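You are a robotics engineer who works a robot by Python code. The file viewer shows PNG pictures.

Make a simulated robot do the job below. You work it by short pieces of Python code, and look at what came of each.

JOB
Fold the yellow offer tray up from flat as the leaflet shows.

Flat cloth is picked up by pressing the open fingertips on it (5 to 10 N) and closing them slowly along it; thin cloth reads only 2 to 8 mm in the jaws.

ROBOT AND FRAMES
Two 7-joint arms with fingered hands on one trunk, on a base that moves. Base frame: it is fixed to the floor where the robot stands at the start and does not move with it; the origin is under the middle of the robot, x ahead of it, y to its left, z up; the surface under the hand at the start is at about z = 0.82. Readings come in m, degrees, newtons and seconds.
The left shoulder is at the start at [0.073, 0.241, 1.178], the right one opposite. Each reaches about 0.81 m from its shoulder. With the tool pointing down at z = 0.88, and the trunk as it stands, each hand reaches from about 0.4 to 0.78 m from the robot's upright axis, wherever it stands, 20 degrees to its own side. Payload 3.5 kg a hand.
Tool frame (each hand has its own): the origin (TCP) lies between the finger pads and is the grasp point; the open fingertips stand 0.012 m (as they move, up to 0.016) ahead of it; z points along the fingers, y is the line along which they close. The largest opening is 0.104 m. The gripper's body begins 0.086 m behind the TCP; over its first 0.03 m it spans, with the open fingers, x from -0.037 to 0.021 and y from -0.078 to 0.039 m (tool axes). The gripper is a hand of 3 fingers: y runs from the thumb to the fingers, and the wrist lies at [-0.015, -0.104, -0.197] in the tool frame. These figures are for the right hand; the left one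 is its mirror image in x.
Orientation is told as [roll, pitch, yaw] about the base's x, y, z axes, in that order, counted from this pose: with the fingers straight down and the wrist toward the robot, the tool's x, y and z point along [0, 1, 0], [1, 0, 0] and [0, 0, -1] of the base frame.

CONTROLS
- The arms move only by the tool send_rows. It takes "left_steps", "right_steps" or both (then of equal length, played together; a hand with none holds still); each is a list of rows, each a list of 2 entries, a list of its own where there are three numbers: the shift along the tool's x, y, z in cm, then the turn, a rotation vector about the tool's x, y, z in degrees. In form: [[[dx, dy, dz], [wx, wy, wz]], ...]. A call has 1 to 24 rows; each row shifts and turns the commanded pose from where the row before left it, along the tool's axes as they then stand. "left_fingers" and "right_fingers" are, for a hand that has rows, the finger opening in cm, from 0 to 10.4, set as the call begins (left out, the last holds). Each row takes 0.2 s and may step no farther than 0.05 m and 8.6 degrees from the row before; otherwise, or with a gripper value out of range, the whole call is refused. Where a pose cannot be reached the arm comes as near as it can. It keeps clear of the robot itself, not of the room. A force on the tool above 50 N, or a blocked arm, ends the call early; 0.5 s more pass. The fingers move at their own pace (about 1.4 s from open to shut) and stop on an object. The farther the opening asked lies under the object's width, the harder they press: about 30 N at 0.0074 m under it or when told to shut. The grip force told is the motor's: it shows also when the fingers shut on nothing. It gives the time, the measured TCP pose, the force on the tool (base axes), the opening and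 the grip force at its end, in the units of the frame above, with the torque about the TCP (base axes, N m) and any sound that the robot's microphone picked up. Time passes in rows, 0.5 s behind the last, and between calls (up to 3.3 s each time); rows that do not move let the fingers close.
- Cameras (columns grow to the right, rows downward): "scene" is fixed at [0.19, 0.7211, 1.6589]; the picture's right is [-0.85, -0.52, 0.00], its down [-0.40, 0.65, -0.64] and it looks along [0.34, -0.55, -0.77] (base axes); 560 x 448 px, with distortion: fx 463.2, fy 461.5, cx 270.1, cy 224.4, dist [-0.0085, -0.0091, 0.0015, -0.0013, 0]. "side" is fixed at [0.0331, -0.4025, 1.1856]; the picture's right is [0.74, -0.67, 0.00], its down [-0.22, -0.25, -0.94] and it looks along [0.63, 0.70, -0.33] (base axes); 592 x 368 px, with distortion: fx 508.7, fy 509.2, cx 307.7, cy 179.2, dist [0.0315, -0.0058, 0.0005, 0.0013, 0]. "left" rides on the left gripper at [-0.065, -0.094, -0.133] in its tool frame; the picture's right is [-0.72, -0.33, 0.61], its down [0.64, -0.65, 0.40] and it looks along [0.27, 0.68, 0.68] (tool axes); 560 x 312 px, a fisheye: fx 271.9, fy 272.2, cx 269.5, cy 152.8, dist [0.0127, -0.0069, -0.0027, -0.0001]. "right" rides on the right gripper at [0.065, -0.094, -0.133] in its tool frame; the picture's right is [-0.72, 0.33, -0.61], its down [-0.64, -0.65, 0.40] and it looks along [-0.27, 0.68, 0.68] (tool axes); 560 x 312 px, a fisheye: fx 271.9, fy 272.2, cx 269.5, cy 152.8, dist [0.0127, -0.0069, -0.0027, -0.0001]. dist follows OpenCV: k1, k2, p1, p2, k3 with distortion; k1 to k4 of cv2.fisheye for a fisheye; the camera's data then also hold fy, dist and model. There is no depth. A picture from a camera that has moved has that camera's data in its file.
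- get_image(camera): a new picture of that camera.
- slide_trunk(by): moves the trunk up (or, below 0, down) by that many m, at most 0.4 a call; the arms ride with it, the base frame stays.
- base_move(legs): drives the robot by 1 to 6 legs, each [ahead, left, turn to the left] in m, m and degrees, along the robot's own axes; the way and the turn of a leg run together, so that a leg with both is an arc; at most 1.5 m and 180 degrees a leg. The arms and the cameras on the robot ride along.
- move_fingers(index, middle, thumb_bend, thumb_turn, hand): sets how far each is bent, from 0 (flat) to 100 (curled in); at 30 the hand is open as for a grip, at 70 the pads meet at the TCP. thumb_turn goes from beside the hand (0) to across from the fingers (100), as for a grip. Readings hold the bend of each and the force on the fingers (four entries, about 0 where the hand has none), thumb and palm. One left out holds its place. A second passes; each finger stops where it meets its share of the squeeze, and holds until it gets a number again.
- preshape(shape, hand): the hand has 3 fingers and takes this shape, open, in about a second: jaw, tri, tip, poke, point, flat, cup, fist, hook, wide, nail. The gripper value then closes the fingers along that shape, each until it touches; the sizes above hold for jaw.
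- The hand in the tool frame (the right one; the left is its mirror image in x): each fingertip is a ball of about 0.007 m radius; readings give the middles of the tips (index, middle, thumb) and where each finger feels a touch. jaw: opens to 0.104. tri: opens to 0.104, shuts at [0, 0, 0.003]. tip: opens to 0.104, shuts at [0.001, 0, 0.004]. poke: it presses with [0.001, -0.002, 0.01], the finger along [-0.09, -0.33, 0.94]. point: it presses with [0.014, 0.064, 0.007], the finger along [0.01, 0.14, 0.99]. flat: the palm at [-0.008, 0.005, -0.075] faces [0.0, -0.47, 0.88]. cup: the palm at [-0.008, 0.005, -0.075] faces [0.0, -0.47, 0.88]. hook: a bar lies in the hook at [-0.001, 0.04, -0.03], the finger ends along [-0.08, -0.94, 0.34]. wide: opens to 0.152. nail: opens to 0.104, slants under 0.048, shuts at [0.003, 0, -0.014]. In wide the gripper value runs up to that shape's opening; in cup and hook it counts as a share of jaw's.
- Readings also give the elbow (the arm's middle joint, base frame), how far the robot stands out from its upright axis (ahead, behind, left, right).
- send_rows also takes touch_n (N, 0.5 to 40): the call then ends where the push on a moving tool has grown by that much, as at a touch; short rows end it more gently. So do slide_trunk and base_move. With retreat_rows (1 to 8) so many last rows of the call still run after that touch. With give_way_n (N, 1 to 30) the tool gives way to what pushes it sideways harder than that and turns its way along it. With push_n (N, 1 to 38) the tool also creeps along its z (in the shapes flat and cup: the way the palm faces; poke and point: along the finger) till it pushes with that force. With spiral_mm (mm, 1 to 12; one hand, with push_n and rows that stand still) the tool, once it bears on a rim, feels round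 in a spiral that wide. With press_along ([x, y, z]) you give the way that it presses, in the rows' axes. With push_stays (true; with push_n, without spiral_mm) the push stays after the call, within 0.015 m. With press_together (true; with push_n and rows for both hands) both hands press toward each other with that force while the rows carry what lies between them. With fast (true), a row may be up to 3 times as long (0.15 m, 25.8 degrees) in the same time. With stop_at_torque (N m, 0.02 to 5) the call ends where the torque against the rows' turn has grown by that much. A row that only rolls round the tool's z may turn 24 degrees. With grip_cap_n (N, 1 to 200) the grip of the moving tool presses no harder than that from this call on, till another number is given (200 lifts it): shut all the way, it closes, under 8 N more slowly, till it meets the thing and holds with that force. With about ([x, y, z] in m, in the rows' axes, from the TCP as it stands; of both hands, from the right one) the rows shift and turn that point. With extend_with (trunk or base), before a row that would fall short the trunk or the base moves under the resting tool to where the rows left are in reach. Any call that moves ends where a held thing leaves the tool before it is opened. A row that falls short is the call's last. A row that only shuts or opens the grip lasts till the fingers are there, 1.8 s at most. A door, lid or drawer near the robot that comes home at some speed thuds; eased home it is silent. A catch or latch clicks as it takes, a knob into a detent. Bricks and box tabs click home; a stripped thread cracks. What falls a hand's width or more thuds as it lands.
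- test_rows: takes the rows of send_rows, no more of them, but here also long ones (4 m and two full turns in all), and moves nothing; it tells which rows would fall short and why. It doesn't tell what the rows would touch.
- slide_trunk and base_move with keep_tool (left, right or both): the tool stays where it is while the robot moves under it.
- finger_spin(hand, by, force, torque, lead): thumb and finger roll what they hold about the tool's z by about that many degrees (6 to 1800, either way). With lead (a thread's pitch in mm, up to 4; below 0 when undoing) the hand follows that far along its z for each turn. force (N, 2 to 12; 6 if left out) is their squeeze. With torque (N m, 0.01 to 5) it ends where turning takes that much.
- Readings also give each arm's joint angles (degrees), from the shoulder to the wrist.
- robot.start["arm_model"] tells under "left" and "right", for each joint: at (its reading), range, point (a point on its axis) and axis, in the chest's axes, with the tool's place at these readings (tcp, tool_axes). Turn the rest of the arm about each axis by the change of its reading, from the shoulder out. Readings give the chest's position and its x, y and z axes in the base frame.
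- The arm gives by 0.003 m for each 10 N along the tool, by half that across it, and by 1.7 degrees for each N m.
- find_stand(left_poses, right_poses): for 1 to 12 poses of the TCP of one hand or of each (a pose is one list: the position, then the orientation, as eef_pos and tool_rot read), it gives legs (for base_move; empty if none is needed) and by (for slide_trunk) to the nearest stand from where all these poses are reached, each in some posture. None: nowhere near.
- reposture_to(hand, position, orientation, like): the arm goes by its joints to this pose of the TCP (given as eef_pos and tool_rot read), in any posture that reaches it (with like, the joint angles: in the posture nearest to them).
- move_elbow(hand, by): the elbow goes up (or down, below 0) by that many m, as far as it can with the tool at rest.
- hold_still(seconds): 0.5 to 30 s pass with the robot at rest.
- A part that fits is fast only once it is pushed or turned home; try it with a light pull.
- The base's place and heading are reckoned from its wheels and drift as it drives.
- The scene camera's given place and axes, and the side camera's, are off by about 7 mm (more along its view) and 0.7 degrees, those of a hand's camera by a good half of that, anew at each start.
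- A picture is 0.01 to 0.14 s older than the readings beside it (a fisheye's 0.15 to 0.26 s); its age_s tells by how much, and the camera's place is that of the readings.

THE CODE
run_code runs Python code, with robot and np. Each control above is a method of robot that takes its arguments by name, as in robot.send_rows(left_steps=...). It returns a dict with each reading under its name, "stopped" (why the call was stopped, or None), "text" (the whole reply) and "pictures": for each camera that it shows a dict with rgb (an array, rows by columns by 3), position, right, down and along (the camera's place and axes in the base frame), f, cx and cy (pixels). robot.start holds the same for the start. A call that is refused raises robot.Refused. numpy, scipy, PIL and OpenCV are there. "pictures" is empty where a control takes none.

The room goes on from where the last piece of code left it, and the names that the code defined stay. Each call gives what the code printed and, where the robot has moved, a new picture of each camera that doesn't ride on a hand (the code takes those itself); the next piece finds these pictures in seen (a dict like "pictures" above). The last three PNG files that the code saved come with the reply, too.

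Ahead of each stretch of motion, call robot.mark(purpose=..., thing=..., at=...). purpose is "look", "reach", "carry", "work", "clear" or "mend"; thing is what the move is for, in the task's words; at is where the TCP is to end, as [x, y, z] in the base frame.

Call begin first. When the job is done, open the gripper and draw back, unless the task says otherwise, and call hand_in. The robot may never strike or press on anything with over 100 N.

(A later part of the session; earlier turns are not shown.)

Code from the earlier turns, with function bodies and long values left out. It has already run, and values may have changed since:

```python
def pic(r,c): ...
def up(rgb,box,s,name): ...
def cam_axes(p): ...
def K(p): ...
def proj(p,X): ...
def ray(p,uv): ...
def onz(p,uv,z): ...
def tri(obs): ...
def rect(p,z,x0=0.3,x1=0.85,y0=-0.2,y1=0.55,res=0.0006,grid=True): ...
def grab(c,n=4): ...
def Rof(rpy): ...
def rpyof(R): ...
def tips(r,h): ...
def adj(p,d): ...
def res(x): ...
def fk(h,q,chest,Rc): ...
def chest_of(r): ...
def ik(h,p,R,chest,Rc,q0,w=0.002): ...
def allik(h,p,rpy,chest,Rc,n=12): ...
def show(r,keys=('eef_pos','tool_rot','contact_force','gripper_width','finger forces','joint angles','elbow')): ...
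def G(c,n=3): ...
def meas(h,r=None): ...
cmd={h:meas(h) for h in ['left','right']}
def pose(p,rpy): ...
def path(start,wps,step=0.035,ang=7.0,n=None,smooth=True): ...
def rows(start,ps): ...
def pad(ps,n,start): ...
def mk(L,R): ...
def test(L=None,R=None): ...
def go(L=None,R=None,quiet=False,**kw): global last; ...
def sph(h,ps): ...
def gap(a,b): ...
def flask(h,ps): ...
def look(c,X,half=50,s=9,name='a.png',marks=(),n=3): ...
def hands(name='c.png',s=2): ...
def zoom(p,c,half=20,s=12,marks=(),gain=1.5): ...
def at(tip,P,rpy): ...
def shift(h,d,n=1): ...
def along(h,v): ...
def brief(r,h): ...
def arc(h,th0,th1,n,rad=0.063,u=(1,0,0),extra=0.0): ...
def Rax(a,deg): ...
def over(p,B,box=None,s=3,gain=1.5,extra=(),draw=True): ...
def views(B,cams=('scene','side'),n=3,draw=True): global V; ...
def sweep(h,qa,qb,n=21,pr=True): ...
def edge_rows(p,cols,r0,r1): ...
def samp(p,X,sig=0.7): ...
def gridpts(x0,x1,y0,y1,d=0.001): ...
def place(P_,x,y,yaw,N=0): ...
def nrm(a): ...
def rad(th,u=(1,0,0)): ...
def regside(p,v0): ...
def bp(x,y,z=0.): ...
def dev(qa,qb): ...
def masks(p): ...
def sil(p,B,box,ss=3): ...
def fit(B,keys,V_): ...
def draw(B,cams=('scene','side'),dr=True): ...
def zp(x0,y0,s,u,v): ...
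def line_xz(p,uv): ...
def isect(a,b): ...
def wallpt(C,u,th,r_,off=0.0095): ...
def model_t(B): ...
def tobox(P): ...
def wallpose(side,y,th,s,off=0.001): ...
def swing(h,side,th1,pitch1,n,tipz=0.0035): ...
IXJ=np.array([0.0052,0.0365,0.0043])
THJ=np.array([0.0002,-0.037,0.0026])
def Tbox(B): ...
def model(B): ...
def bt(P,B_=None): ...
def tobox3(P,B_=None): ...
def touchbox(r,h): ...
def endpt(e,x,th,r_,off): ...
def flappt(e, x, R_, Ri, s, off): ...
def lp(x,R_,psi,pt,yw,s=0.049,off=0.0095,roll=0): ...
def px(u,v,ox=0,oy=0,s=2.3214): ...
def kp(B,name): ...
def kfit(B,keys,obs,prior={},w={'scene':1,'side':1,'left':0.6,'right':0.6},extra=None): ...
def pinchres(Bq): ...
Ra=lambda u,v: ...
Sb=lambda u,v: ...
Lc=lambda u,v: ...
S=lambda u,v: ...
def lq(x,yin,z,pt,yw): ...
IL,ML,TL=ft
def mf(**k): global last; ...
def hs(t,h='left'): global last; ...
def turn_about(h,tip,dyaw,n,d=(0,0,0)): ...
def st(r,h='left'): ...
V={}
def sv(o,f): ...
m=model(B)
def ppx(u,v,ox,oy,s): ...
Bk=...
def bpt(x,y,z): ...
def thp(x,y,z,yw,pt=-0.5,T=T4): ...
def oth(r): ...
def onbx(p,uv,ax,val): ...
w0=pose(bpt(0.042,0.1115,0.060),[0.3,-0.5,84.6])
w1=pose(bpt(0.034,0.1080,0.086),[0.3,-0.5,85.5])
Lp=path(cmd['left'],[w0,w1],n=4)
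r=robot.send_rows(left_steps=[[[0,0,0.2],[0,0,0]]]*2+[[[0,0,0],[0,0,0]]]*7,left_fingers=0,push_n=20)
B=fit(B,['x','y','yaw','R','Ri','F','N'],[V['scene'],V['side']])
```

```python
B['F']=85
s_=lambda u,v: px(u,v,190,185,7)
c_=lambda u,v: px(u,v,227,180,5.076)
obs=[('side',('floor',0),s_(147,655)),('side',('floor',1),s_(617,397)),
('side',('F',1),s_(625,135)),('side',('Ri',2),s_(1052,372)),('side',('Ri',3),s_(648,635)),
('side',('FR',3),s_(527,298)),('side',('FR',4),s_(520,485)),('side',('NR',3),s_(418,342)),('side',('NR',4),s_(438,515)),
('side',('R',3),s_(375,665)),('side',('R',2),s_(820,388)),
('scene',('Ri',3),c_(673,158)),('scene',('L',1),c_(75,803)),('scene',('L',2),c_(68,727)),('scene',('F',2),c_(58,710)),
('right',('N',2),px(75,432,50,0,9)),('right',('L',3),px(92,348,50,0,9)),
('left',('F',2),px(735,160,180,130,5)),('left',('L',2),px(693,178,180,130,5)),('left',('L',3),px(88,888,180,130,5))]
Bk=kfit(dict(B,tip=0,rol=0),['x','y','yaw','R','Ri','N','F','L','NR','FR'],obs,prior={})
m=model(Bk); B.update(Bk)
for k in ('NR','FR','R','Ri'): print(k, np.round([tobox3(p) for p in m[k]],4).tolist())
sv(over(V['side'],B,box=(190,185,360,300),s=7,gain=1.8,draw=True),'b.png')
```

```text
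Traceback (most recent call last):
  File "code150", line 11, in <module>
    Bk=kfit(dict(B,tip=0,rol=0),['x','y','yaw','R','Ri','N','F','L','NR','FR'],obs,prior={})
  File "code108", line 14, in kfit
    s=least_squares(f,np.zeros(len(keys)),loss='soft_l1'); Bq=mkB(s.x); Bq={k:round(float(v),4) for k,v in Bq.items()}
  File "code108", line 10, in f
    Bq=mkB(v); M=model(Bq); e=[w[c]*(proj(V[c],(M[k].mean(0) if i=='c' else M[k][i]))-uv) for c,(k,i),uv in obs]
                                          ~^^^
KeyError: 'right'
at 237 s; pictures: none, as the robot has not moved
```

```python
V['right']=G('right',4); V['left']=G('left',4)
Bk=kfit(dict(B,tip=0,rol=0),['x','y','yaw','R','Ri','N','F','L','NR','FR'],obs,prior={})
m=model(Bk); B.update(Bk)
for k in ('NR','FR','R','Ri'): print(k, np.round([tobox3(p) for p in m[k]],4).tolist())
sv(over(V['side'],B,box=(190,185,360,300),s=7,gain=1.8,draw=True),'b.png')
```

```text
side ('floor', 0) [ 0.5 -0.1]
side ('floor', 1) [-0.2  0.1]
side ('F', 1) [-0.6 -0.9]
side ('Ri', 2) [ 0.7 -0.1]
side ('Ri', 3) [-1.3  0.1]
side ('FR', 3) [ 0.3 -0.3]
side ('FR', 4) [-0.2 -0.1]
side ('NR', 3) [ 0.2 -0.6]
side ('NR', 4) [ 0.6 -0.3]
side ('R', 3) [-2.2  0. ]
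side ('R', 2) [1.3 0. ]
scene ('Ri', 3) [0.3 0.4]
scene ('L', 1) [ 0.  -0.3]
scene ('L', 2) [-0.3 -0.3]
scene ('F', 2) [-0.5  0.2]
right ('N', 2) [1.  0.4]
right ('L', 3) [1.6 0.6]
left ('F', 2) [-0.9  0.3]
left ('L', 2) [-2.4  0.7]
left ('L', 3) [-1.1 -1.2]
{'x': 0.3943, 'y': 0.2799, 'yaw': 10.8192, 'N': 83.6369, 'NR': 69.5058, 'NL': 92.0, 'tip': 0.0, 'F': 83.0738, 'FL': 92.0, 'FR': 65.2127, 'rol': 0.0, 'z': 0.8224, 'R': 18.2091, 'Ri': 3.9076, 'L': 89.3004, 'Li': 180.0}
NR [[-0.0714, -0.1147, 0.004], [-0.0778, -0.1147, 0.0614], [-0.0356, -0.1305, 0.0633], [-0.0128, -0.1385, 0.0528], [-0.0081, -0.1385, 0.011]]
FR [[0.0715, -0.1147, 0.004], [0.0785, -0.1147, 0.0613], [0.0376, -0.1336, 0.0635], [0.0153, -0.1432, 0.0531], [0.0102, -0.1432, 0.0114]]
R [[-0.0725, -0.118, 0.0], [0.0725, -0.118, 0.0], [0.0725, -0.1781, 0.0198], [-0.0725, -0.1781, 0.0198]]
Ri [[-0.0685, -0.1856, 0.0225], [0.0685, -0.1856, 0.0225], [0.066, -0.2412, 0.0451], [-0.066, -0.2412, 0.0451]]
at 237 s; pictures: b.png
```

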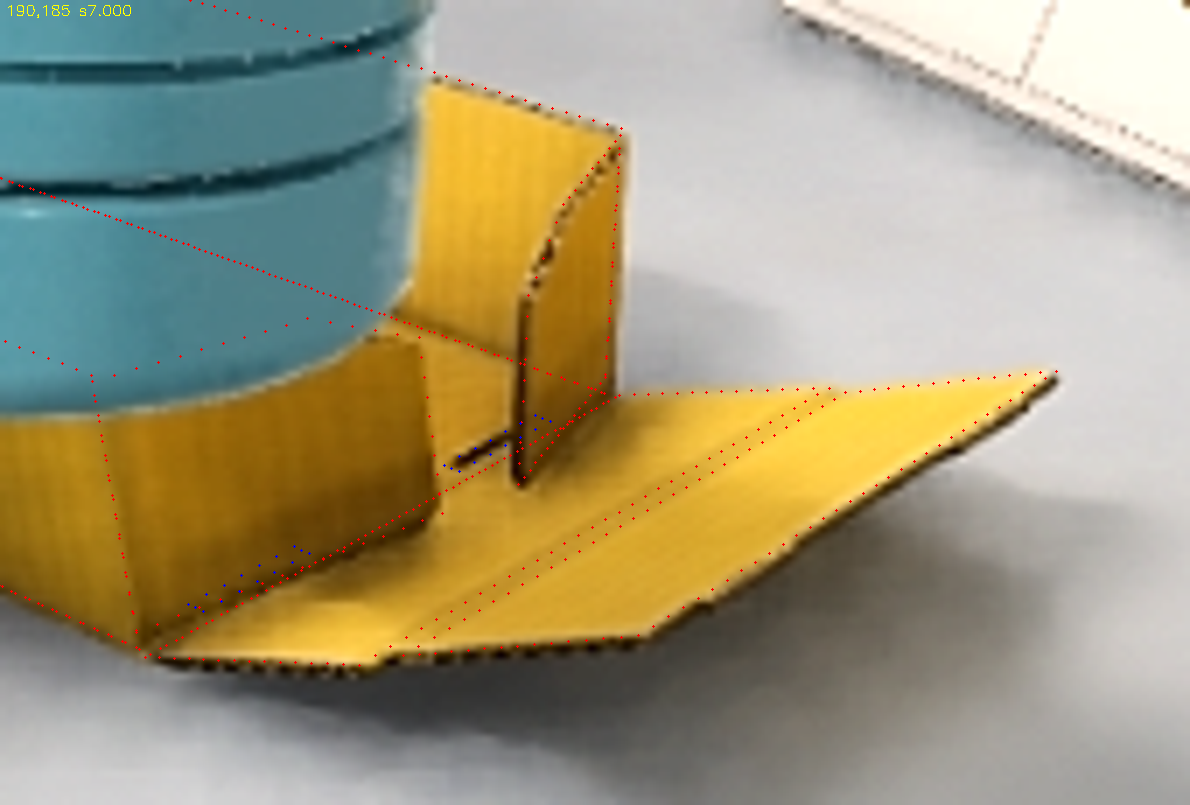

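```python
print('TL',TL,'IL',IL,'ML',ML,'THJ',THJ,'IXJ',IXJ)
print(flappt(-1,0.02,18,4,0.048,0.0095), tobox3(flappt(-1,0.02,18,4,0.048,0.0095)))
Lnow=(np.array(r['left_eef_pos']),Rof(r['left_tool_rot']))
Rm_=(np.array(r['right_eef_pos']),Rof(r['right_tool_rot']))
cmd['right']=(Rm_[0]+np.array([-0.0005,0,-0.007]),Rof([0,-1.1,4.9]))
Y=B['yaw']
def rp(x,y,z,yw=0,pt=0): return pose(bpt(x,y,z),[0,pt,Y+yw])
p0=tobox3(Rm_[0]); print(p0)
a1=(Rm_[0]+np.array([0,0,0.002]),cmd['right'][1])
Rp=path(cmd['right'],[a1],n=2)+path(a1,[rp(p0[0],p0[1]-0.003,0.075,-5),rp(-0.045,-0.095,0.098,-3),rp(-0.005,-0.148,0.085,0),rp(0.002,-0.153,0.054,0)],n=9)
Rp+=path(Rp[-1],[rp(0.002,-0.086,0.052,0)],n=6)
for p in Rp: print(np.round(tobox3(p[0]),3),np.round(rpyof(p[1]),0),gap(Lnow,p))
test(R=Rp)
```

```text
TL [-0.0015 -0.0375  0.0039] IL [-0.0067  0.0387  0.0035] ML [0.0106 0.0351 0.0028] THJ [ 0.0002 -0.037   0.0026] IXJ [0.0052 0.0365 0.0043]
[0.45782801 0.05402684 0.85386981] [ 0.02       -0.23378301  0.03146981]
[-0.06994249 -0.03835281  0.0411    ]
[-0.07  -0.038  0.039] [-0. -1.  5.] (np.float64(0.06), (4, 1))
[-0.07  -0.038  0.043] [-0. -1.  5.] (np.float64(0.057), (4, 1))
[-0.07  -0.04   0.067] [-0. -0.  6.] (np.float64(0.04), (4, 1))
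[-0.069 -0.046  0.081] [0. 0. 6.] (np.float64(0.033), (4, 1))
[-0.061 -0.064  0.091] [0. 0. 7.] (np.float64(0.035), (4, 1))
[-0.049 -0.087  0.097] [0. 0. 8.] (np.float64(0.044), (4, 1))
[-0.038 -0.107  0.097] [0. 0. 8.] (np.float64(0.055), (4, 5))
[-0.023 -0.127  0.094] [0. 0. 9.] (np.float64(0.054), (4, 5))
[-0.01  -0.143  0.089] [ 0.  0. 10.] (np.float64(0.057), (4, 5))
[-0.002 -0.15   0.078] [ 0.  0. 11.] (np.float64(0.061), (4, 5))
[ 0.002 -0.153  0.054] [ 0.  0. 11.] (np.float64(0.071), (4, 5))
[ 0.002 -0.142  0.054] [ 0.  0. 11.] (np.float64(0.064), (4, 5))
[ 0.002 -0.131  0.053] [ 0.  0. 11.] (np.float64(0.058), (4, 5))
[ 0.002 -0.119  0.053] [ 0.  0. 11.] (np.float64(0.052), (4, 5))
[ 0.002 -0.108  0.053] [ 0.  0. 11.] (np.float64(0.047), (4, 5))
[ 0.002 -0.097  0.052] [ 0.  0. 11.] (np.float64(0.042), (4, 4))
[ 0.002 -0.086  0.052] [ 0.  0. 11.] (np.float64(0.033), (4, 4))
every row is in reach
right fingertips at the last pose, as now bent (base frame): [[0.41, 0.198, 0.871], [0.415, 0.183, 0.871], [0.401, 0.189, 0.871]]
at 237 s; pictures: scene, side
```

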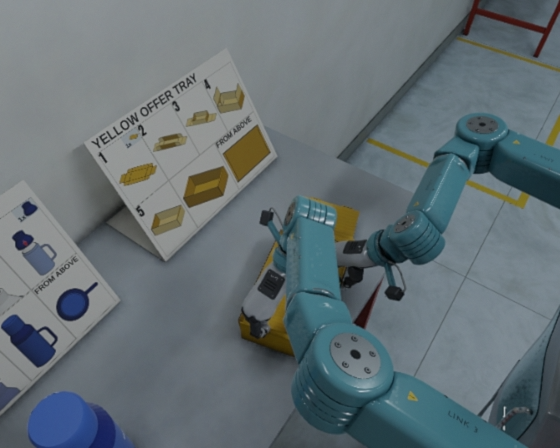

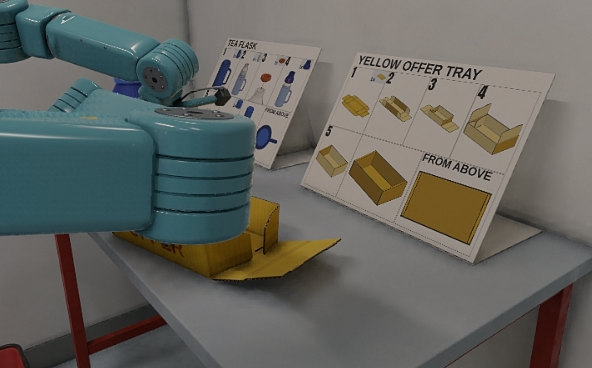

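```python
robot.mark(purpose='reach',thing='right ears of the offer tray',at=[float(v) for v in Rp[10][0]])
r=go(R=Rp[:11],quiet=True,right_fingers=6.5); st(r,'right'); st(r); oth(r)
views(B,('right','side','scene'),n=3,draw=True)
```

```text
t 239.9 stopped None sound []
right pos [0.4224 0.1282 0.8758] rot [-0.1, 0.4, 10.3] F [-0.3, 0.4, 0.5] bend [45.0, 45.0, 44.0, 99.0] ff [0.0, 0.1, 0.0, 0.0, 0.0, 0.0]
 tips box [[0.039, -0.148, 0.0496], [0.0375, -0.1659, 0.049], [-0.0405, -0.1539, 0.0507]]
t 239.9 stopped None sound []
left pos [0.4046 0.3976 0.8974] rot [-0.2, -0.7, 85.8] F [-1.0, 4.4, 16.9] bend [71.0, 72.0, 74.0, 100.0] ff [0.0, 0.1, 0.0, 0.0, 0.0, 0.0]
 tips box [[0.0385, 0.1137, 0.0718], [0.0211, 0.1171, 0.0716], [0.0299, 0.1139, 0.0739]]
['t: 239.9']
at 240 s; pictures: scene, side, a.png, b.png, c.png
```

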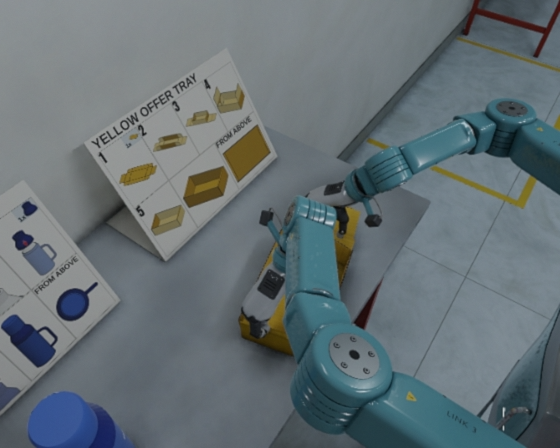

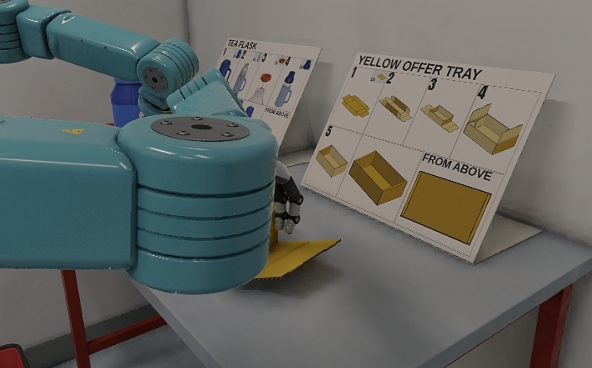

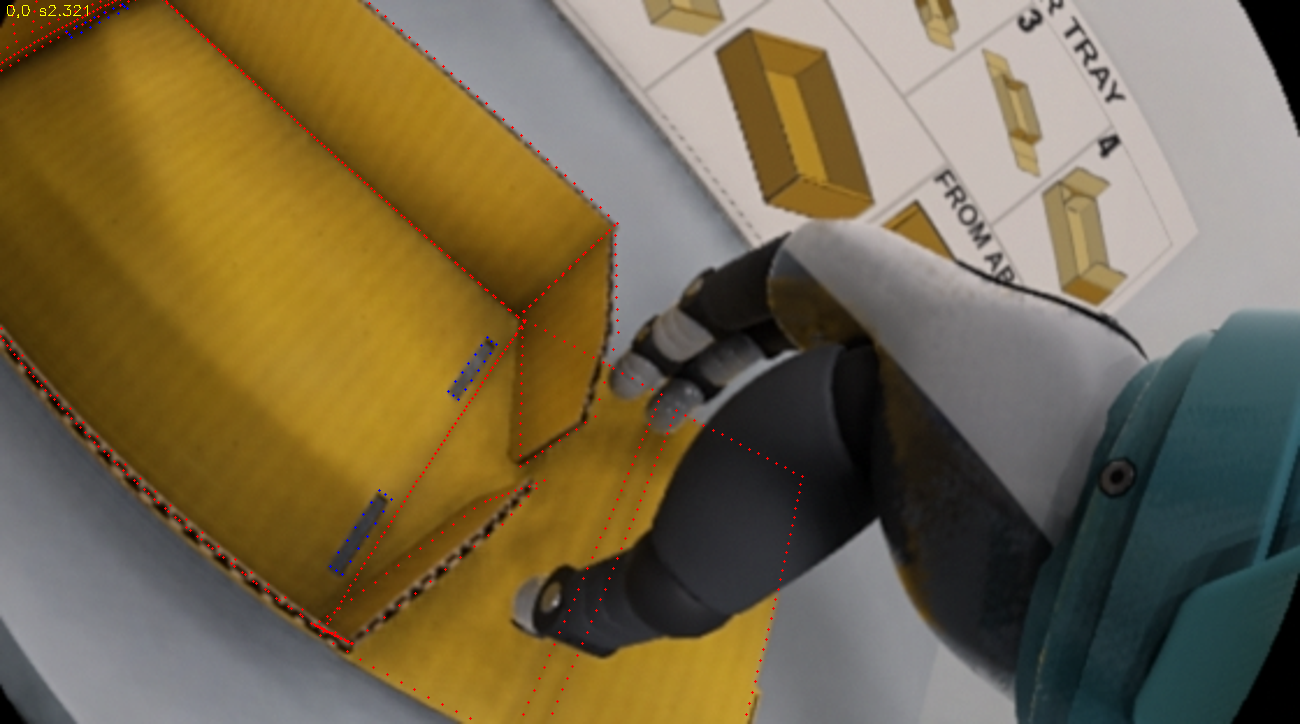

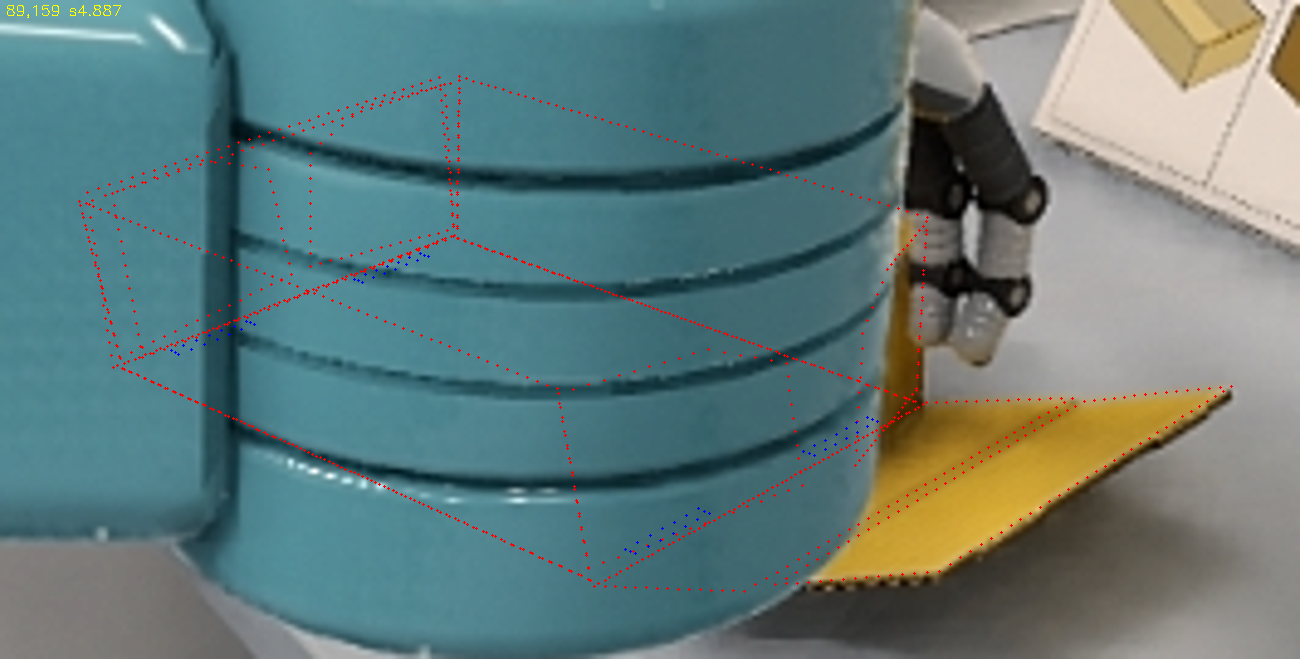

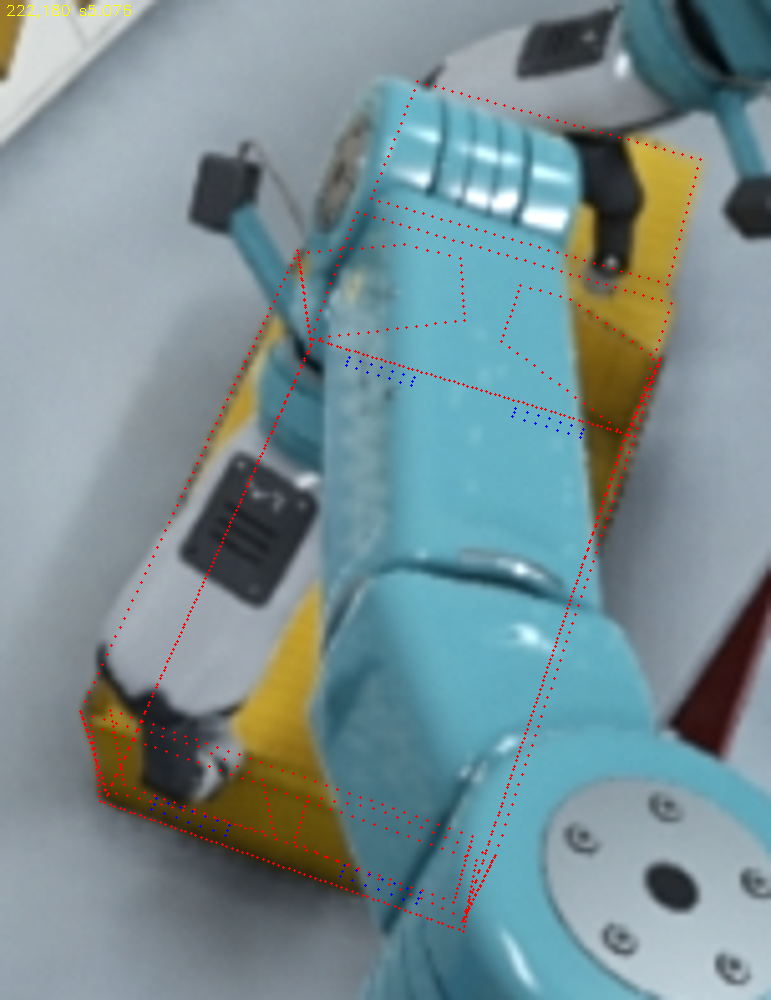

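```python
cmd['right']=(np.array(r['right_eef_pos']),Rof(r['right_tool_rot']))
Rp=path(cmd['right'],[rp(0.0015,-0.087,0.052,0)],n=6)
robot.mark(purpose='work',thing='right ears of the offer tray',at=[float(v) for v in Rp[-1][0]])
r=go(R=Rp,quiet=True); st(r,'right'); st(r); oth(r)
views(B,('right','side','scene'),n=3,draw=True)
```

```text
t 242.5 stopped None sound []
right pos [0.4133 0.1929 0.8742] rot [-0.2, 0.0, 11.0] F [-0.9, -0.1, 1.6] bend [45.0, 45.0, 43.0, 99.0] ff [1.5, 0.0, 0.0, 0.1, 0.6, 0.1]
 tips box [[0.0416, -0.0821, 0.0481], [0.0409, -0.1002, 0.0476], [-0.0386, -0.0889, 0.0475]]
t 242.5 stopped None sound []
left pos [0.4046 0.3975 0.8973] rot [-0.2, -0.7, 85.8] F [-2.2, 4.2, 16.6] bend [71.0, 72.0, 74.0, 100.0] ff [0.0, 0.1, 0.1, 0.1, 0.0, 0.0]
 tips box [[0.0385, 0.1136, 0.0717], [0.0211, 0.117, 0.0715], [0.0299, 0.1138, 0.0738]]
['t: 242.5']
at 242 s; pictures: scene, side, a.png, b.png, c.png
```

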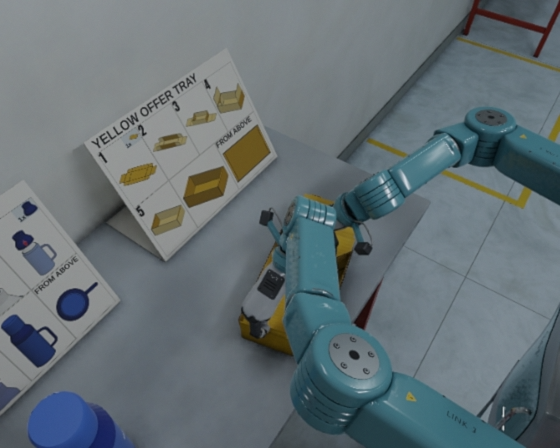

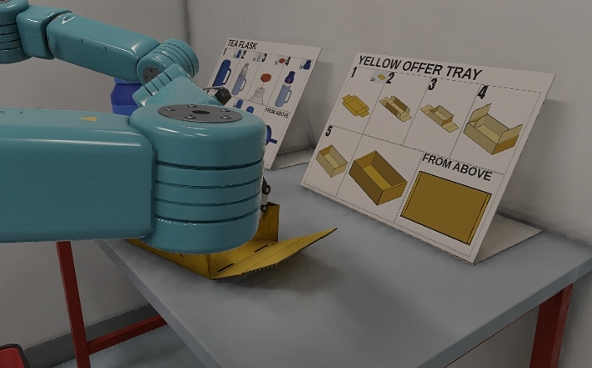

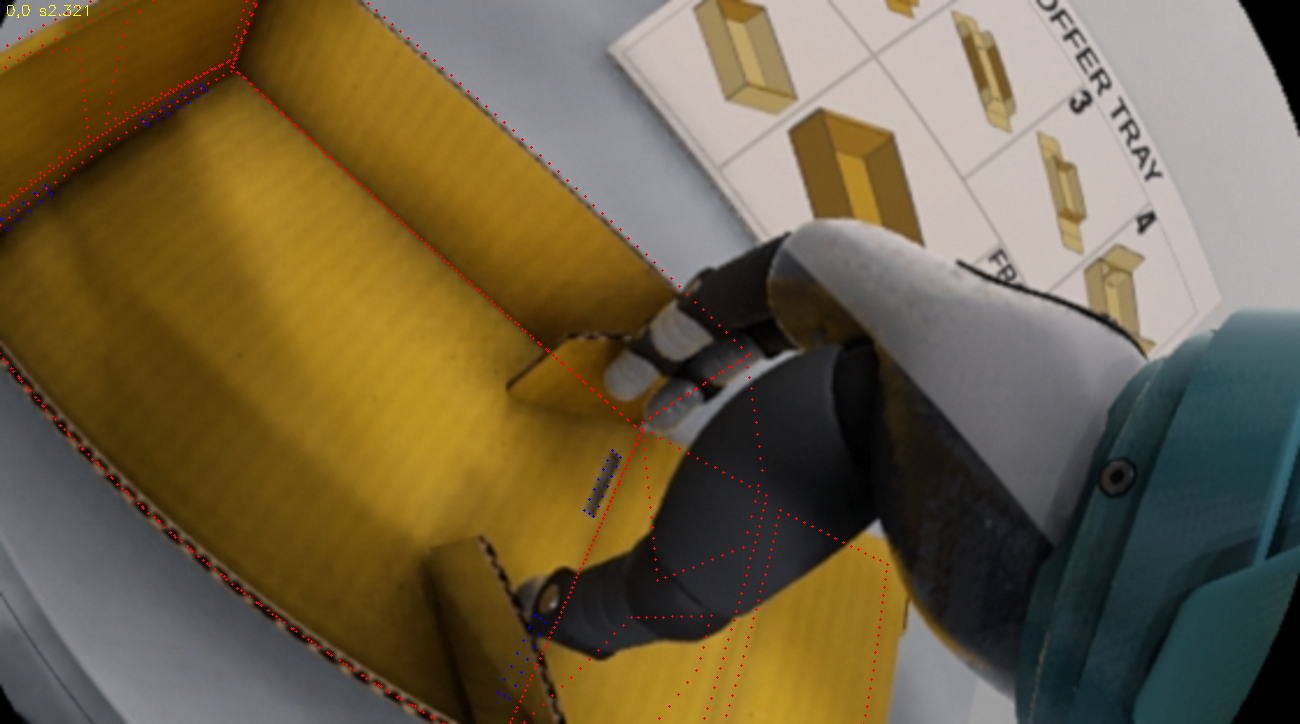

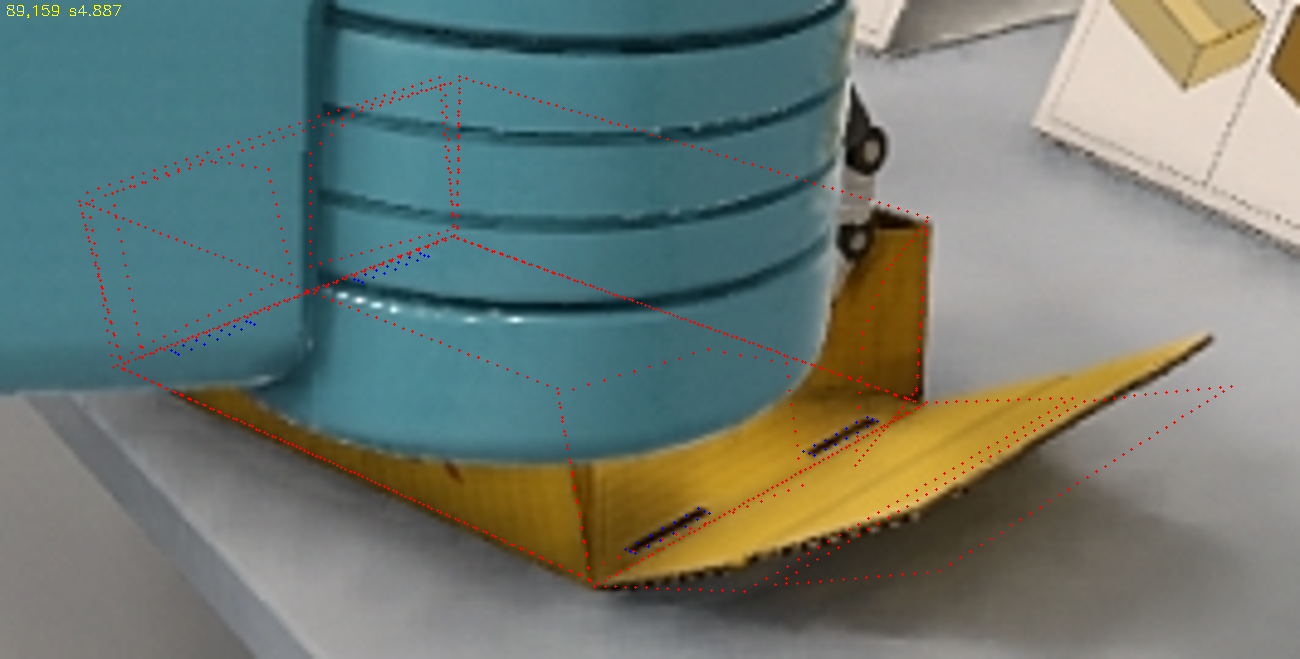

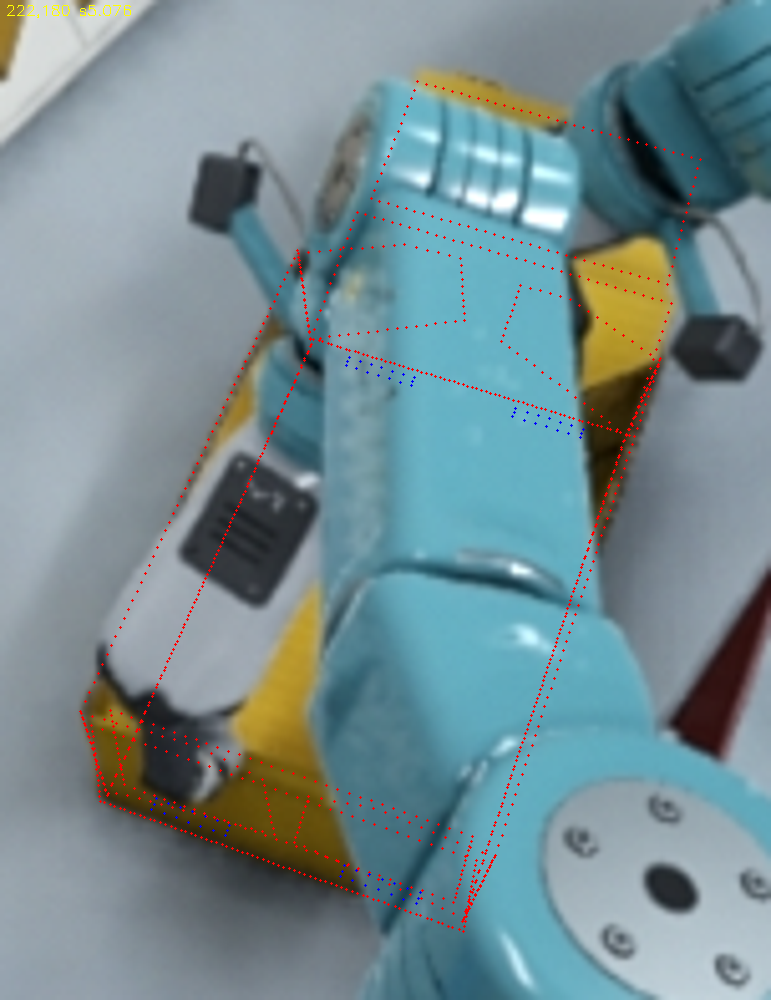

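```python
obs=[('right',('FR',2),px(575,335)),('right',('FR',3),px(510,385)),('right',('NR',3),px(483,537)),('right',('NR',4),px(428,550)),
('side',('Ri',2),px(1210,335,89,159,4.887)),('side',('Ri',3),px(915,513,89,159,4.887)),('side',('R',3),px(742,562,89,159,4.887)),('scene',('Ri',2),px(420,68,222,180,5.076))]
Bk=kfit(dict(B),['R','Ri','NR','FR'],obs,prior={}); B.update(Bk)
print(np.round([tobox3(p) for p in model(B)['Ri']],4))
Y=B['yaw']
TR=np.array([0.0002,-0.037,0.003]); IR=np.array([0.0055,0.0365,0.004]); MR=np.array([-0.011,0.0365,0.004])
def rf(x,th,psi,pt,yw,s=0.048,off=0.0095): return at(TR,flappt(-1,x,th,psi,s,off),[0,pt,Y+yw])
def rq(x,y,z,pt,yw,T=None): return at(TR if T is None else T,bpt(x,y,z),[0,pt,Y+yw])
for th,psi in [(25,5),(37,15),(55,20),(72,26),(86,32),(92,45),(90,66),(90,80),(90,90),(90,110),(90,130),(90,145),(90,158)]:
    print(th,psi,np.round(tobox3(flappt(-1,0.02,th,psi,0.048,0.0095)),4))
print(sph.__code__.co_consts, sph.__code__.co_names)
```

```text
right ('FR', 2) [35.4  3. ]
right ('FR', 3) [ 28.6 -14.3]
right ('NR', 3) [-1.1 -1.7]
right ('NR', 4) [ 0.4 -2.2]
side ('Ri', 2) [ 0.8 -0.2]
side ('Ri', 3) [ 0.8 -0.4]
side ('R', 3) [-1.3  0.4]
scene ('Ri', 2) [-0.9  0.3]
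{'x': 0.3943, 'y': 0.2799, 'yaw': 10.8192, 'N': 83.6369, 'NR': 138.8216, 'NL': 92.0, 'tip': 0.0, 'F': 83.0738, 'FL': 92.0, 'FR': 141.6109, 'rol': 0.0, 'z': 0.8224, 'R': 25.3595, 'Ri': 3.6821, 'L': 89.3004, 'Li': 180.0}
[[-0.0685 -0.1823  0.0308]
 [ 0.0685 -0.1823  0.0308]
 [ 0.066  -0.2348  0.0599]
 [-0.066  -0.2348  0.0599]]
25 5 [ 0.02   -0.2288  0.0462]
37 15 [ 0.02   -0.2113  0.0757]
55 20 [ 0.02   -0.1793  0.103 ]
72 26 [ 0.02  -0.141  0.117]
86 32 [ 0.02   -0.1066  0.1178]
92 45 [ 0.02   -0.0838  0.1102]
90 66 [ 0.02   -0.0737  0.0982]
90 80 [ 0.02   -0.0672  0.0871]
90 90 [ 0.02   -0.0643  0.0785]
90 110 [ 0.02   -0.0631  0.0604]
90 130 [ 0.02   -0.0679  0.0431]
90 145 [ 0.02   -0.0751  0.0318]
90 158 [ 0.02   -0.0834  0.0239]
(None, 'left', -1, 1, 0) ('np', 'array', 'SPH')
at 242 s; pictures: none, as the robot has not moved
```

```python
obs[0]=('right',('FR',3),px(575,335)); obs[1]=('right',('FR',4),px(510,385))
Bk=kfit(dict(B),['R','Ri','NR','FR'],obs,prior={}); B.update(Bk)
T4R=np.array([0,-0.027,0.003])
KF=[rf(0.02,25,5,-35,75),rf(0.02,37,15,-32,72),rf(0.02,55,20,-26,66),rf(0.02,72,26,-18,55),rf(0.02,86,32,-8,40),rf(0.022,92,45,2,20),rf(0.024,90,66,6,-5),
    rf(0.026,90,82,3,-32),rf(0.028,90,93,3,-55),rf(0.03,90,110,5,-70),rf(0.031,90,130,3,-75),rf(0.032,90,145,0,-76),rq(0.032,-0.086,0.024,0,-76,T4R)]
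for p in KF:
    P,Rm=p
    print(np.round(tobox3(P),3),np.round(rpyof(Rm),0),[np.round(tobox3(P+Rm@t),3).tolist() for t in (IR,MR,TR)])
for (x,y,yw,pt,ro) in [(0,0.045,0,0,0),(0,0.045,-25,0,0),(0,0.045,-45,0,0),(0,0.045,-45,-12,0),(-0.01,0.05,-60,-15,0),(0,0.03,-60,-15,0),(0,0.055,-30,-10,0)]:
    Lh=pose(bpt(x,y,0.012),[ro,pt,Y+yw])
    print((x,y,yw,pt),[round(float(gap(Lh,p)[0]),3) for p in KF],gap(Lh,rp(0.03,-0.112,0.085,-76)))
```

```text
right ('FR', 3) [-1.1 -1.4]
right ('FR', 4) [-3.3  2.8]
right ('NR', 3) [-1.1 -1.7]
right ('NR', 4) [ 0.4 -2.2]
side ('Ri', 2) [ 0.8 -0.2]
side ('Ri', 3) [ 0.8 -0.4]
side ('R', 3) [-1.3  0.4]
scene ('Ri', 2) [-0.9  0.3]
{'x': 0.3943, 'y': 0.2799, 'yaw': 10.8192, 'N': 83.6369, 'NR': 138.8216, 'NL': 92.0, 'tip': 0.0, 'F': 83.0738, 'FL': 92.0, 'FR': 147.7662, 'rol': 0.0, 'z': 0.8224, 'R': 25.3595, 'Ri': 3.6821, 'L': 89.3004, 'Li': 180.0}
[ 0.028 -0.201  0.07 ] [  0. -35.  86.] [[0.031, -0.169, 0.088], [0.047, -0.173, 0.088], [0.02, -0.229, 0.046]]
[ 0.029 -0.183  0.098] [  0. -32.  83.] [[0.034, -0.15, 0.114], [0.05, -0.155, 0.114], [0.02, -0.211, 0.076]]
[ 0.033 -0.15   0.122] [  0. -26.  77.] [[0.042, -0.116, 0.134], [0.057, -0.123, 0.134], [0.02, -0.179, 0.103]]
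[ 0.04  -0.113  0.131] [  0. -18.  66.] [[0.056, -0.08, 0.139], [0.069, -0.09, 0.139], [0.02, -0.141, 0.117]]
[ 0.048 -0.083  0.126] [-0. -8. 51.] [[0.072, -0.056, 0.127], [0.083, -0.068, 0.127], [0.02, -0.107, 0.118]]
[ 0.057 -0.071  0.112] [ 0.  2. 31.] [[0.089, -0.054, 0.107], [0.095, -0.069, 0.107], [0.022, -0.084, 0.11]]
[ 0.061 -0.077  0.097] [0. 6. 6.] [[0.097, -0.075, 0.09], [0.096, -0.091, 0.09], [0.024, -0.074, 0.098]]
[ 0.057 -0.086  0.086] [ -0.   3. -21.] [[0.091, -0.101, 0.081], [0.082, -0.115, 0.081], [0.026, -0.067, 0.085]]
[ 0.049 -0.094  0.077] [  0.   3. -44.] [[0.074, -0.121, 0.071], [0.061, -0.13, 0.071], [0.028, -0.064, 0.076]]
[ 0.043 -0.098  0.06 ] [  0.   5. -59.] [[0.06, -0.13, 0.053], [0.044, -0.136, 0.053], [0.03, -0.063, 0.06]]
[ 0.04  -0.104  0.044] [ -0.   3. -64.] [[0.055, -0.137, 0.038], [0.039, -0.142, 0.038], [0.031, -0.068, 0.043]]
[ 0.041 -0.111  0.035] [  0.   0. -65.] [[0.055, -0.145, 0.031], [0.039, -0.149, 0.031], [0.032, -0.075, 0.032]]
[ 0.039 -0.112  0.027] [  0.   0. -65.] [[0.053, -0.146, 0.023], [0.037, -0.15, 0.023], [0.03, -0.076, 0.024]]
(0, 0.045, 0, 0) [0.182, 0.167, 0.148, 0.128, 0.083, 0.038, 0.031, 0.038, 0.025, 0.027, 0.02, 0.014, 0.012] (np.float64(0.025), (4, 4))
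(0, 0.045, -25, 0) [0.206, 0.189, 0.157, 0.12, 0.09, 0.071, 0.05, 0.05, 0.047, 0.046, 0.038, 0.031, 0.026] (np.float64(0.043), (4, 4))
(0, 0.045, -45, 0) [0.195, 0.179, 0.15, 0.114, 0.085, 0.073, 0.062, 0.051, 0.059, 0.057, 0.048, 0.036, 0.031] (np.float64(0.054), (4, 4))
(0, 0.045, -45, -12) [0.204, 0.187, 0.159, 0.127, 0.098, 0.084, 0.086, 0.073, 0.07, 0.066, 0.065, 0.051, 0.045] (np.float64(0.081), (8, 7))
(-0.01, 0.05, -60, -15) [0.209, 0.192, 0.164, 0.133, 0.106, 0.094, 0.095, 0.077, 0.076, 0.073, 0.07, 0.056, 0.049] (np.float64(0.086), (8, 7))
(0, 0.03, -60, -15) [0.188, 0.171, 0.144, 0.113, 0.086, 0.073, 0.075, 0.063, 0.056, 0.052, 0.052, 0.046, 0.039] (np.float64(0.067), (8, 7))
(0, 0.055, -30, -10) [0.218, 0.201, 0.173, 0.139, 0.11, 0.095, 0.09, 0.073, 0.075, 0.08, 0.068, 0.055, 0.049] (np.float64(0.089), (4, 4))
at 242 s; pictures: none, as the robot has not moved
```

```python
KF=[rf(0.02,25,5,-35,72),rf(0.02,37,15,-32,70),rf(0.02,55,20,-27,64),rf(0.02,72,26,-20,54),rf(0.02,86,32,-12,40),rf(0.022,92,45,-5,20),rf(0.024,90,66,-4,-5),
    rf(0.026,90,80,-5,-32),rf(0.028,90,88,-5,-55),rf(0.03,90,100,0,-70),rf(0.031,90,125,4,-75),rf(0.032,90,145,0,-76),rq(0.032,-0.086,0.024,0,-76,T4R)]
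pre=rq(0.02,-0.262,0.040,-35,72)
out=[rp(0.0015,-0.125,0.056),rp(0.003,-0.145,0.085,3),rp(0.012,-0.195,0.115,35,-12),rq(0.02,-0.268,0.075,-30,64),pre]
Lh=pose(bpt(0,0.05,0.012),[0,0,Y-40])
test(R=out+KF)
print([round(float(gap(Lh,p)[0]),3) for p in out+KF])
test(L=[pose(bpt(0.03,0.11,0.10),[0,0,Y+70]),pose(bpt(0.01,0.06,0.09),[0,0,Y+10]),Lh])
```

```text
right hand would fall short: row 12, 13, 14, 15, 16, 17, 18 (row 12: the arm would meet the other arm; short by 0.002 m and 4.0 degrees; the last pose is in reach with the trunk moved by -0.1 m; with extend_with the robot looks for a place from which the rows are in reach)
right fingertips at the last pose, as now bent (base frame): [[0.477, 0.142, 0.845], [0.462, 0.135, 0.845], [0.438, 0.212, 0.844]]
[0.081, 0.115, 0.193, 0.242, 0.236, 0.203, 0.186, 0.157, 0.122, 0.092, 0.08, 0.052, 0.036, 0.036, 0.043, 0.054, 0.039, 0.034]
every row is in reach
left fingertips at the last pose, as now bent (base frame): [[0.381, 0.322, 0.813], [0.389, 0.337, 0.813], [0.384, 0.329, 0.815]]
at 242 s; pictures: scene, side
```

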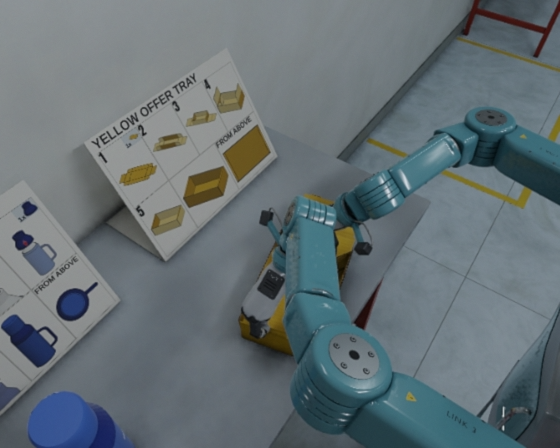

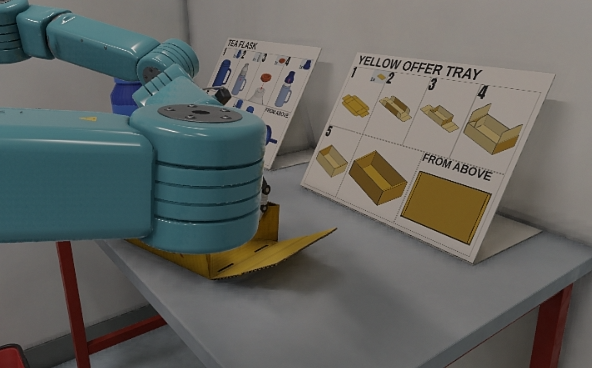

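```python
cmd['left']=(np.array(r['left_eef_pos'])+np.array([0,-0.002,-0.007]),Rof([0.3,-0.5,85.5]))
LL=[pose(bpt(0.03,0.11,0.10),[0,0,Y+70]),pose(bpt(0.01,0.06,0.09),[0,0,Y+10]),Lh]
RR=out+KF+[rp(0.03,-0.112,0.085,-76)]
test(L=LL+[Lh]*(len(RR)-3),R=RR)
```

```text
every row is in reach
left fingertips at the last pose, as now bent (base frame): [[0.381, 0.322, 0.831], [0.39, 0.337, 0.83], [0.384, 0.33, 0.833]]
right fingertips at the last pose, as now bent (base frame): [[0.469, 0.141, 0.903], [0.454, 0.134, 0.903], [0.43, 0.211, 0.902]]
at 242 s; pictures: scene, side
```

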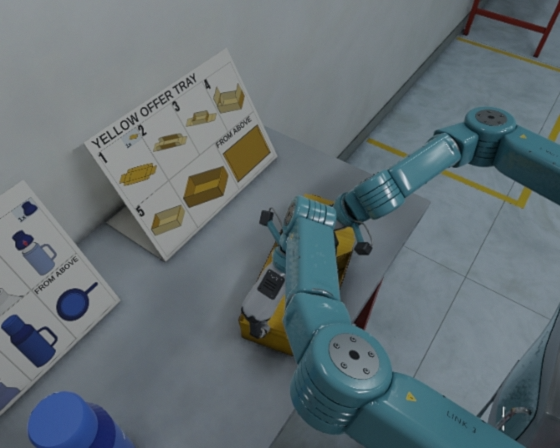

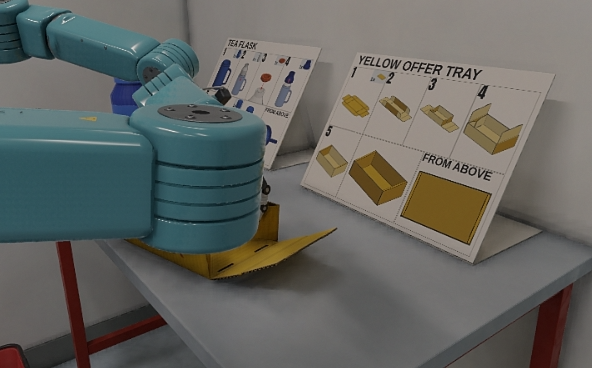

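```python
Rp=path(cmd['right'],[out[0]],n=4)+path(out[0],out[1:4],n=10)
l0=cmd['left']; l1=(l0[0]+np.array([0,0,0.030]),l0[1])
l2=pose(bpt(0.008,0.058,0.085),[0,0,Y+10])
Lp=[l0]*4+path(l0,[l1],n=2)+path(l1,[l2],n=8)
print(len(Rp),len(Lp),min(float(gap(a,b)[0]) for a,b in zip(Lp,Rp)))
robot.mark(purpose='reach',thing='right inner flap of the offer tray',at=[float(v) for v in pre[0]])
r=go(L=Lp,R=Rp,quiet=True); oth(r); print(r['stopped'])
Rp=path(cmd['right'],[pre],n=7)
Lp=path(cmd['left'],[pose(bpt(0,0.05,0.017),[0,0,Y-40])],n=7)
r=go(L=Lp,R=Rp,quiet=True,left_fingers=4.0,right_fingers=6.0); st(r); st(r,'right'); oth(r)
views(B,('right','side','scene'),n=3,draw=True)
```

```text
14 14 0.039
['t: 244.1', 'stopped in row 7 (right hand): the held thing left the tool; the commanded pose is now the measured one']
stopped in row 7 (right hand): the held thing left the tool; the commanded pose is now the measured one
Traceback (most recent call last):
  File "code159", line 10, in <module>
    r=go(L=Lp,R=Rp,quiet=True,left_fingers=4.0,right_fingers=6.0); st(r); st(r,'right'); oth(r)
  File "code10", line 31, in go
    r=robot.send_rows(**mk(L,R),**kw); last=r
Refused: row 1 steps farther than a row can; nothing moved
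at 244 s; pictures: scene, side
```

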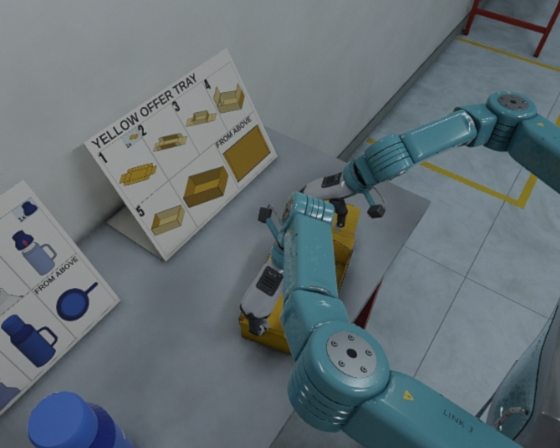

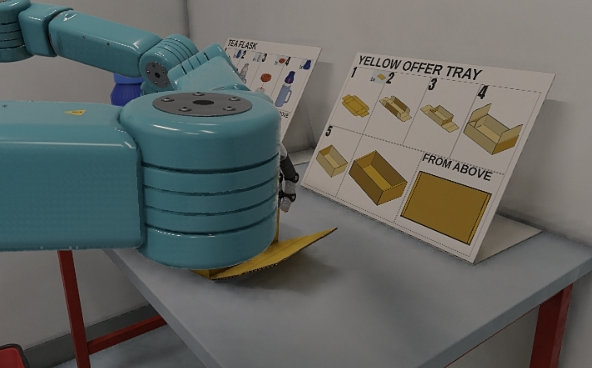

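```python
st(r); st(r,'right'); print(cmd)
views(B,('right','left','scene'),n=3,draw=True)
```

```text
t 244.1 stopped stopped in row 7 (right hand): the held thing left the tool; the commanded pose is now the measured one sound []
left pos [0.407  0.396  0.9037] rot [0.5, -0.4, 85.6] F [1.4, -0.1, 0.4] bend [71.0, 72.0, 74.0, 100.0] ff [0.0, 0.0, 0.0, 0.1, 0.0, 0.1]
 tips box [[0.0406, 0.1116, 0.0781], [0.0232, 0.1151, 0.078], [0.0319, 0.1119, 0.0802]]
t 244.1 stopped stopped in row 7 (right hand): the held thing left the tool; the commanded pose is now the measured one sound []
right pos [0.427  0.1372 0.9032] rot [-0.1, -0.6, 14.7] F [0.7, 0.9, -0.8] bend [45.0, 46.0, 46.0, 99.0] ff [0.0, 0.0, 0.0, 0.1, 0.0, 0.0]
 tips box [[0.0449, -0.1376, 0.0774], [0.0446, -0.155, 0.077], [-0.0345, -0.1487, 0.0772]]
{'left': (array([0.407 , 0.396 , 0.9037]), array([[-0.99701946,  0.07671716, -0.00816524],
       [ 0.07665536,  0.99702845,  0.00762991],
       [ 0.00872632,  0.00698126, -0.99993755]])), 'right': (array([0.427 , 0.1372, 0.9032]), array([[-2.53739880e-01,  9.67214717e-01,  1.05718946e-02],
       [ 9.67270917e-01,  2.53744031e-01,  9.69094520e-04],
       [-1.74523267e-03,  1.04717841e-02, -9.99943646e-01]]))}
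at 244 s; pictures: a.png, b.png, c.png
```

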